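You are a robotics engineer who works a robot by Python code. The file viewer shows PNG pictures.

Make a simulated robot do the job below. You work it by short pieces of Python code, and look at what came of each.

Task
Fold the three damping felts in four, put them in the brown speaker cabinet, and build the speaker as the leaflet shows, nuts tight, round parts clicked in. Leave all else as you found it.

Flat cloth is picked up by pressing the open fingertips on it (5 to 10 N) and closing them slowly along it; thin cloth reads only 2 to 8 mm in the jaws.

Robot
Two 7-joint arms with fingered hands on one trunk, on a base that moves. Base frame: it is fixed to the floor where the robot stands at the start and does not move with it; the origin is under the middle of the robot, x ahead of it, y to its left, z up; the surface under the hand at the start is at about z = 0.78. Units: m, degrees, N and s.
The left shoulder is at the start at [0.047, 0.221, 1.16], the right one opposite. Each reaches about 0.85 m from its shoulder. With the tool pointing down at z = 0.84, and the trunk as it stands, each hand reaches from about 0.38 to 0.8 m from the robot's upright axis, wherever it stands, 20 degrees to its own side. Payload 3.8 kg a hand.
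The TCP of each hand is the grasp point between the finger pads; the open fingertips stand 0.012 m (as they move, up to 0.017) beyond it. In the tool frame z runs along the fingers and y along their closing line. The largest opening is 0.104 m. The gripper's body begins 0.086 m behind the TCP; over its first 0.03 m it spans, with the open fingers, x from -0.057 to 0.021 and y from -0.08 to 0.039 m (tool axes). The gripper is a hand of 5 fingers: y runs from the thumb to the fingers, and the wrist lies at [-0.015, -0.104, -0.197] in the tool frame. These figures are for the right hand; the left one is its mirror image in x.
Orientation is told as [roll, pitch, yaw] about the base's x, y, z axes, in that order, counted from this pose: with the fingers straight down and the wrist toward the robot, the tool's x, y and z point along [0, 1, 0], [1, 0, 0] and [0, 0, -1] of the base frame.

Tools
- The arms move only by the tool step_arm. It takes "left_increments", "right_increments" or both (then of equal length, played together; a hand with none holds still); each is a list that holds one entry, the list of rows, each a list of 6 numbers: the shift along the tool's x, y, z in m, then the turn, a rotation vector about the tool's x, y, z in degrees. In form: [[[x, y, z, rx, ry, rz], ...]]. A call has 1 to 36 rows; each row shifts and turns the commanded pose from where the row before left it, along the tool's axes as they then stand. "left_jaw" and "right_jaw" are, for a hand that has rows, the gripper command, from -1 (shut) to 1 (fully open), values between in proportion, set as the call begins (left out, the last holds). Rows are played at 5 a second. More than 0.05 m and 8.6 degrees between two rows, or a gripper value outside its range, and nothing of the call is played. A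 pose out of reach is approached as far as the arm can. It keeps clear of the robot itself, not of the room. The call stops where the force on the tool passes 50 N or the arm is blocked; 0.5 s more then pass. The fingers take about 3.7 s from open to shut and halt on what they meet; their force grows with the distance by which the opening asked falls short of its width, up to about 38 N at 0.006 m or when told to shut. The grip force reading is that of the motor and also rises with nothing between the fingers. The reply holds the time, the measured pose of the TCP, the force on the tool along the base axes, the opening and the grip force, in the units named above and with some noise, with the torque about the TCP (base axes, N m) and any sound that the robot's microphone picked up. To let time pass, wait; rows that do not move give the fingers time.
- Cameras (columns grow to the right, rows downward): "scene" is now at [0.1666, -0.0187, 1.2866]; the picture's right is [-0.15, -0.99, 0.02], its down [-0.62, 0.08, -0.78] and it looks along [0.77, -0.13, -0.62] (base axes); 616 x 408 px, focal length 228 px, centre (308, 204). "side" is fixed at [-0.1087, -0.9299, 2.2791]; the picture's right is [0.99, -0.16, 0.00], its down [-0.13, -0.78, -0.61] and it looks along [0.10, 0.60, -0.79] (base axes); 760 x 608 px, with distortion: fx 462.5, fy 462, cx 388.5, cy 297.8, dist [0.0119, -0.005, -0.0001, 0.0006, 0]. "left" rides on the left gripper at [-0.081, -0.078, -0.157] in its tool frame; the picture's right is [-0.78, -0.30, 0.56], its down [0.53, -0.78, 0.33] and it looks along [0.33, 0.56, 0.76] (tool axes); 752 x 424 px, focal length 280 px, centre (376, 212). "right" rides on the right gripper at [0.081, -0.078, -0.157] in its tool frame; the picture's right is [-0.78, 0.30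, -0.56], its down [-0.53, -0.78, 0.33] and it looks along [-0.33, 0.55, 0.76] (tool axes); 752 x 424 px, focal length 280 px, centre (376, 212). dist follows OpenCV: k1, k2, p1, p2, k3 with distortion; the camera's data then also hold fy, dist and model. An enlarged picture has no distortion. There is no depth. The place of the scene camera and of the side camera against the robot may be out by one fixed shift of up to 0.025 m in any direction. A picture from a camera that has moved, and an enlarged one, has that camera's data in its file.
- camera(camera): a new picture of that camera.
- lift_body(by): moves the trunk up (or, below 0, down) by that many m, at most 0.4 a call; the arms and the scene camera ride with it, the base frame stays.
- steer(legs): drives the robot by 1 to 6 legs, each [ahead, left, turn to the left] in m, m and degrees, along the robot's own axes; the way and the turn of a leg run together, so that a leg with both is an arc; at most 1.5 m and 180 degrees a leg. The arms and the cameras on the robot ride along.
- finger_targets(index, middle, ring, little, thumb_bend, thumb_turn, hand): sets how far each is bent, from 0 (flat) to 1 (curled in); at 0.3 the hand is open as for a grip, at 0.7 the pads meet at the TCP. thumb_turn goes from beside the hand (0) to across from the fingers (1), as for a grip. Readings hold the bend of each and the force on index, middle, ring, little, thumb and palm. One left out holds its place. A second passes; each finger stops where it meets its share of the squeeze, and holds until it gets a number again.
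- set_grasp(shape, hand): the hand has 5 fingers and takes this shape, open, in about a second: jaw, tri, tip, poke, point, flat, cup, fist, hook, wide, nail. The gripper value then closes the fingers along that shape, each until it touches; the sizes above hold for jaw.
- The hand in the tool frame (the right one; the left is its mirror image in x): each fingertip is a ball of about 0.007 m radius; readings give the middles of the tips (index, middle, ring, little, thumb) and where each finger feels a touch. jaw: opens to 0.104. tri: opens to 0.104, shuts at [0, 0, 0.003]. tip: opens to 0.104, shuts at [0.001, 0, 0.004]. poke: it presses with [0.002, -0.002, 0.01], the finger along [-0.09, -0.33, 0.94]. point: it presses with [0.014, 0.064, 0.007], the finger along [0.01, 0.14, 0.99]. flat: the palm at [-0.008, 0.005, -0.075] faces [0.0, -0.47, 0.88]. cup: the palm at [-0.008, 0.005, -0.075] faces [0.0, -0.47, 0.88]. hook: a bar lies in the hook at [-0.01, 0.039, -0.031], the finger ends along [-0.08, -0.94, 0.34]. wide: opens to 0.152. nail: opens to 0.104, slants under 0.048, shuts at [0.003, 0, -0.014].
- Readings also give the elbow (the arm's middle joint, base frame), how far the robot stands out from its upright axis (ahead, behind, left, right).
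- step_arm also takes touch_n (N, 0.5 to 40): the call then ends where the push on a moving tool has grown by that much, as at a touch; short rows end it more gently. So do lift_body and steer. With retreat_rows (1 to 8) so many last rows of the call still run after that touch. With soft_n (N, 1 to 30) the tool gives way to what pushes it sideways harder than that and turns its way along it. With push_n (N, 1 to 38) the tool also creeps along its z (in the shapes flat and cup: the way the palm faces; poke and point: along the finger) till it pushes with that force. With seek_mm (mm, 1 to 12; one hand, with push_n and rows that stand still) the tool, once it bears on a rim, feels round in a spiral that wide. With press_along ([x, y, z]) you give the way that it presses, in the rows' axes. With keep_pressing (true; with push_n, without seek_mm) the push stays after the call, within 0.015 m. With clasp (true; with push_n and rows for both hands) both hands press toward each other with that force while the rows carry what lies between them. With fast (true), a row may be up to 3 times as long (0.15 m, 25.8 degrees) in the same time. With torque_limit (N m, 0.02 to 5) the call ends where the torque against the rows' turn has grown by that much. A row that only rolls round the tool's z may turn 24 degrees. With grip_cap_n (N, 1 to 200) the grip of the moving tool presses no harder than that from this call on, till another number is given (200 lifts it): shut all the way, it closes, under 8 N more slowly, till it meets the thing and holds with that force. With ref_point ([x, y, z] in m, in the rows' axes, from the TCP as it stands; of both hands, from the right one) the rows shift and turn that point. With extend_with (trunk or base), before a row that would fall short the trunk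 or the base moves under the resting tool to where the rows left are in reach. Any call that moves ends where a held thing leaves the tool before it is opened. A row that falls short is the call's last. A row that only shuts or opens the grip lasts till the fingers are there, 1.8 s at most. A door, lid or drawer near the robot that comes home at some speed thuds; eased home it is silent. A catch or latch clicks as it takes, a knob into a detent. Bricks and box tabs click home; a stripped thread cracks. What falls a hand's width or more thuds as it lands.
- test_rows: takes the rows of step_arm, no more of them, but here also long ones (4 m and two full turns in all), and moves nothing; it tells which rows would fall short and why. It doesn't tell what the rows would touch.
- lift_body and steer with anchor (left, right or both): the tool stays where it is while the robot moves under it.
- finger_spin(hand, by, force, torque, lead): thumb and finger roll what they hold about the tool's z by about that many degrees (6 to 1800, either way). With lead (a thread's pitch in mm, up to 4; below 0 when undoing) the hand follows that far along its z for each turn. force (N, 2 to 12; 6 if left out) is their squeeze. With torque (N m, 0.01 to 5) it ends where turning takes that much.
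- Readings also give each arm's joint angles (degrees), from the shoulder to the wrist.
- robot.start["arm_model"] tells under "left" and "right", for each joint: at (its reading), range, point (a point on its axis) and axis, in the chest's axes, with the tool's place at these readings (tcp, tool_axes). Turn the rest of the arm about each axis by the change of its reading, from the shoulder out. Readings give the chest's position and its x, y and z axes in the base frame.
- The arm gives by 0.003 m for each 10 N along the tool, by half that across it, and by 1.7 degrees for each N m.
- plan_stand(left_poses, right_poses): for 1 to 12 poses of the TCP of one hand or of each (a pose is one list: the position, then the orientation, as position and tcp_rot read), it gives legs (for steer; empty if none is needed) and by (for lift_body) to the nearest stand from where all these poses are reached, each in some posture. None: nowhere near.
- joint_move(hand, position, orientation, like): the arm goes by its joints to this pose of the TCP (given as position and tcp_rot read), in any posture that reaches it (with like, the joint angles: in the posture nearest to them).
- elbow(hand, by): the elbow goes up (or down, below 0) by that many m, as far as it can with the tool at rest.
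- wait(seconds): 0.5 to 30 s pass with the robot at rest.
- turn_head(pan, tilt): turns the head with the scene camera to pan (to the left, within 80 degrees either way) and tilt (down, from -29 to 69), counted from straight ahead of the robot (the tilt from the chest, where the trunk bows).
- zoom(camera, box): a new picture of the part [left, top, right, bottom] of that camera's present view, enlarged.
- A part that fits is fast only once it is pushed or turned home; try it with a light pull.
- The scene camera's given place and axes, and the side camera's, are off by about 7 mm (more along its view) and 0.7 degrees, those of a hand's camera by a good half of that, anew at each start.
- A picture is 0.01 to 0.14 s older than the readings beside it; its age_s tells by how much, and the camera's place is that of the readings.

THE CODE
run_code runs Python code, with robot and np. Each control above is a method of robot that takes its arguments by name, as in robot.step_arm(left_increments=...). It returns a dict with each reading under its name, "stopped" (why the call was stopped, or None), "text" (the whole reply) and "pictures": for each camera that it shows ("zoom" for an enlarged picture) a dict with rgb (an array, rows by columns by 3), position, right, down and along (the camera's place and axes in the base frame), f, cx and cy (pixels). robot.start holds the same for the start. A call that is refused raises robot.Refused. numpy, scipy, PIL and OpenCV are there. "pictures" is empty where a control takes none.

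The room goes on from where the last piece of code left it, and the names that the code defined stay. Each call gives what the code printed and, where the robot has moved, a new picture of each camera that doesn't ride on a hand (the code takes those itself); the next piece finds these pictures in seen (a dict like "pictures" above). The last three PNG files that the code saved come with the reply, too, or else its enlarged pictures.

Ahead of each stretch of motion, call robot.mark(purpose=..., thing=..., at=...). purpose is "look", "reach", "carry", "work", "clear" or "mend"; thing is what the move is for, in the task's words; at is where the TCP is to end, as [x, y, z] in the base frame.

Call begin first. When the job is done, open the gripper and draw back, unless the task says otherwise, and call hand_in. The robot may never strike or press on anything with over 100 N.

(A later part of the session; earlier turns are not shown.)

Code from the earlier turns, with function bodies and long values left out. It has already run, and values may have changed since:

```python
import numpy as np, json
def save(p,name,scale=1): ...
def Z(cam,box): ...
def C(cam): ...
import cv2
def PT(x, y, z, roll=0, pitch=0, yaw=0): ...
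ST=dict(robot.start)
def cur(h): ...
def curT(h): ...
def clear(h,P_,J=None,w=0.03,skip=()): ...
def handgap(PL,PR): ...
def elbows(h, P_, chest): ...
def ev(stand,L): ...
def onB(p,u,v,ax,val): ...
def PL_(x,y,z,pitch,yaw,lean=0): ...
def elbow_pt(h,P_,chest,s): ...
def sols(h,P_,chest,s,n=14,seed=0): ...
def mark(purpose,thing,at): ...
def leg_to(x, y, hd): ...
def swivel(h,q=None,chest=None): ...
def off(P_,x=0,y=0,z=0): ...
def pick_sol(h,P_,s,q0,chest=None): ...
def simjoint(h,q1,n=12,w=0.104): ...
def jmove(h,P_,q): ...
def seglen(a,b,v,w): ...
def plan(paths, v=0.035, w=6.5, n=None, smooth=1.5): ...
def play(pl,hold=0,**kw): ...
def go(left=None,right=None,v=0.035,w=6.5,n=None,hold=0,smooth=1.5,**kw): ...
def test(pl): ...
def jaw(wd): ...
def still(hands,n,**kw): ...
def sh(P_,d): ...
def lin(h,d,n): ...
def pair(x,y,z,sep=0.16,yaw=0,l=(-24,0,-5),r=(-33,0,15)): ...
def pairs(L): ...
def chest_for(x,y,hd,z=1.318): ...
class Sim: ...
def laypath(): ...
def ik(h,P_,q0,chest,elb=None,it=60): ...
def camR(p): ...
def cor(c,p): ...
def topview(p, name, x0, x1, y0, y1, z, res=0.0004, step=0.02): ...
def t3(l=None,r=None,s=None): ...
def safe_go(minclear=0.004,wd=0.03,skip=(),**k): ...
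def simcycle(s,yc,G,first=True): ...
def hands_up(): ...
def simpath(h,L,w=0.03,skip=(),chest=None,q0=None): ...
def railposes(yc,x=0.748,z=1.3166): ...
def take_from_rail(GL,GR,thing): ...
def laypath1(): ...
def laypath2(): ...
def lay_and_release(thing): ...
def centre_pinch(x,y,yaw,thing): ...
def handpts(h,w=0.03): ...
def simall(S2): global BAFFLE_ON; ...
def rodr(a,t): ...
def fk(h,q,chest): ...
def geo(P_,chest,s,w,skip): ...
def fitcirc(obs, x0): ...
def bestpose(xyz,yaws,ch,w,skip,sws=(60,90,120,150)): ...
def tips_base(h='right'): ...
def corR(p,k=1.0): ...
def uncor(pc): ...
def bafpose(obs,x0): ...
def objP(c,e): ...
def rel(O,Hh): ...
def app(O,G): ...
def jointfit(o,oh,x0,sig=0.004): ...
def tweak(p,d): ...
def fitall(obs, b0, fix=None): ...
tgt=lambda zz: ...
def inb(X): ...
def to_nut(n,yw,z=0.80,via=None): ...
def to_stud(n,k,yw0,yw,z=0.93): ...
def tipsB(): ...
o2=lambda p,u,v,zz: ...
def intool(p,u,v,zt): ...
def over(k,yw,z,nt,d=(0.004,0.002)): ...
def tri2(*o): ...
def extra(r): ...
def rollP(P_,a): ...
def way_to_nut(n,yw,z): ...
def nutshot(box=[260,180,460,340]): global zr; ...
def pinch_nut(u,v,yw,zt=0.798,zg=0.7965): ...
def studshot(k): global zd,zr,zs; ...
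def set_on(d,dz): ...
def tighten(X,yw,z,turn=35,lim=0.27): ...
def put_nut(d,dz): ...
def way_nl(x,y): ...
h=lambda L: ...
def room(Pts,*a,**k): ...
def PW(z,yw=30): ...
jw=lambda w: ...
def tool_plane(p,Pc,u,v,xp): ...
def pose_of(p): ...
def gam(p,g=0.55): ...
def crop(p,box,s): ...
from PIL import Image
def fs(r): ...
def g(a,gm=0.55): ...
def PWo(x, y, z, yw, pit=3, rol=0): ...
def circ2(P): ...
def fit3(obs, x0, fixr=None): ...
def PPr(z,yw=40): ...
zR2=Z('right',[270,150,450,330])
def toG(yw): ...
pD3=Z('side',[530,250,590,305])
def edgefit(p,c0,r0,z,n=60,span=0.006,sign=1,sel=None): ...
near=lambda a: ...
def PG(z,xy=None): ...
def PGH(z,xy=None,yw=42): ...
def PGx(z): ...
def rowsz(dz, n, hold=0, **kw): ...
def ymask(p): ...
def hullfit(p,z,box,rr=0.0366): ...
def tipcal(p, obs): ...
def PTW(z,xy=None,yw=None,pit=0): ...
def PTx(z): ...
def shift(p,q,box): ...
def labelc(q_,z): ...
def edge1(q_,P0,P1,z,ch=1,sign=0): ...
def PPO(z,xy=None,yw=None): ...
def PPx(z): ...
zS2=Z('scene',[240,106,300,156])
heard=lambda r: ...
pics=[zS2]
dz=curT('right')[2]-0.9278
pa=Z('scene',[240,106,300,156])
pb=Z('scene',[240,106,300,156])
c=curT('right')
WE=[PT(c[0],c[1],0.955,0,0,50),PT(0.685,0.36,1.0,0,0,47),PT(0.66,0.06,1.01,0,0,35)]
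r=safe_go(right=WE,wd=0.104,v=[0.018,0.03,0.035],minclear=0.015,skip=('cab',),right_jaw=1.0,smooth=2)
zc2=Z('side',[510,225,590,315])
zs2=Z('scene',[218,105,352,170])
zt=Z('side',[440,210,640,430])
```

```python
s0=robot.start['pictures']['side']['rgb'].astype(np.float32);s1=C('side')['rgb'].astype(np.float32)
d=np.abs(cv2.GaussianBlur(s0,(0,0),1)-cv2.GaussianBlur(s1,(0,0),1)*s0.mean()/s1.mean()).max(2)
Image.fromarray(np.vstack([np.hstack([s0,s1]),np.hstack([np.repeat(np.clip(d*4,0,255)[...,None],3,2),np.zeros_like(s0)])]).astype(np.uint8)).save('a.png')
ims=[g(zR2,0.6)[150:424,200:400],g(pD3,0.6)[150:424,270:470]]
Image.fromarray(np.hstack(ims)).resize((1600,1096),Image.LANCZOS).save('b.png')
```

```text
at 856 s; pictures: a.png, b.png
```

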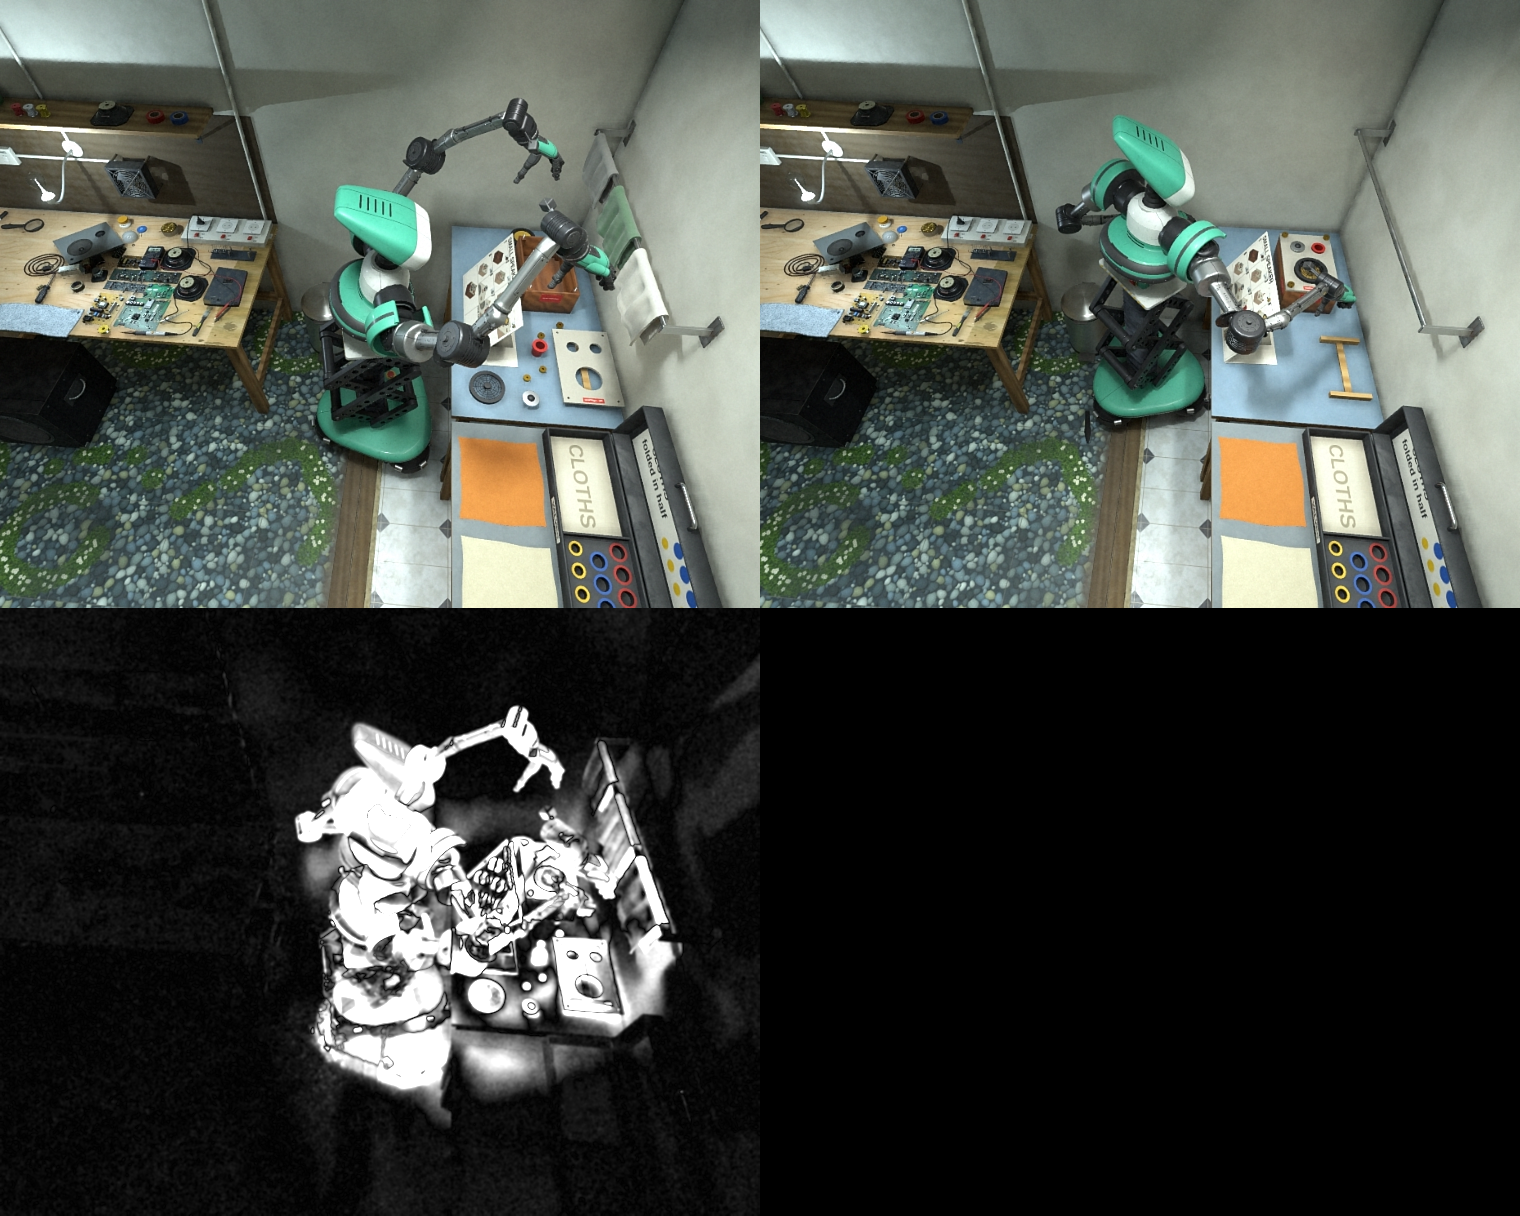

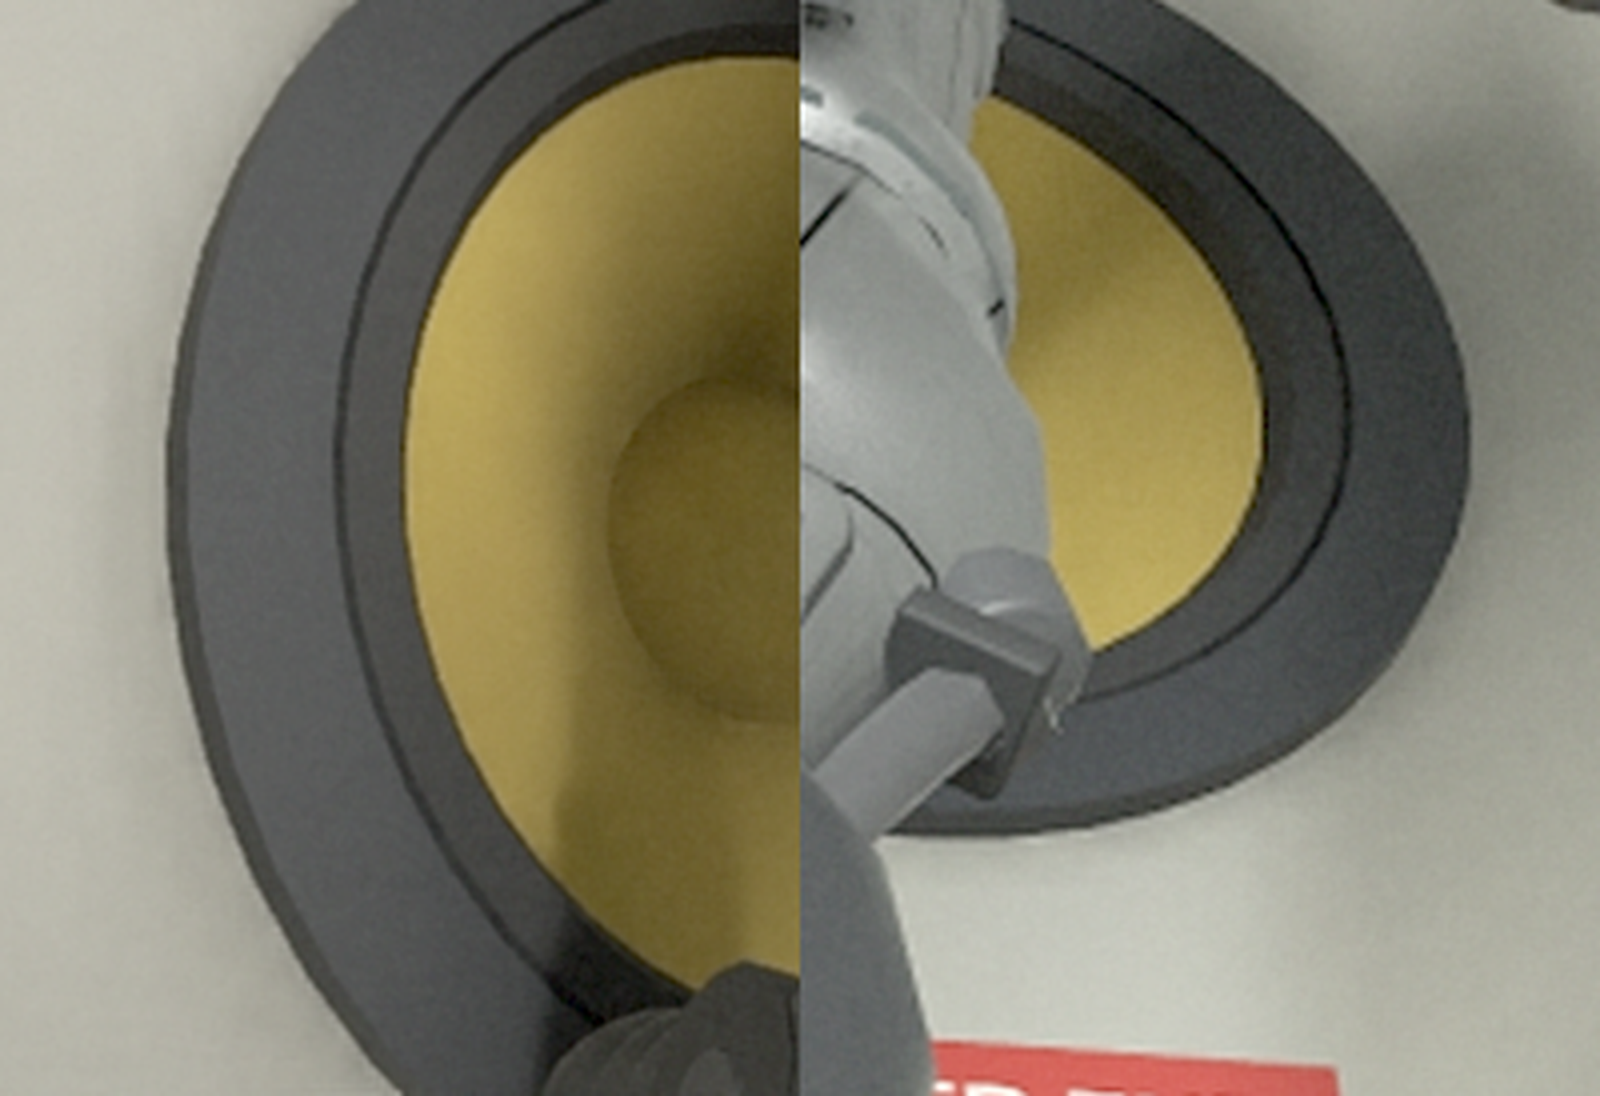

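Request:
hand_in()

```text
Handed in.
```

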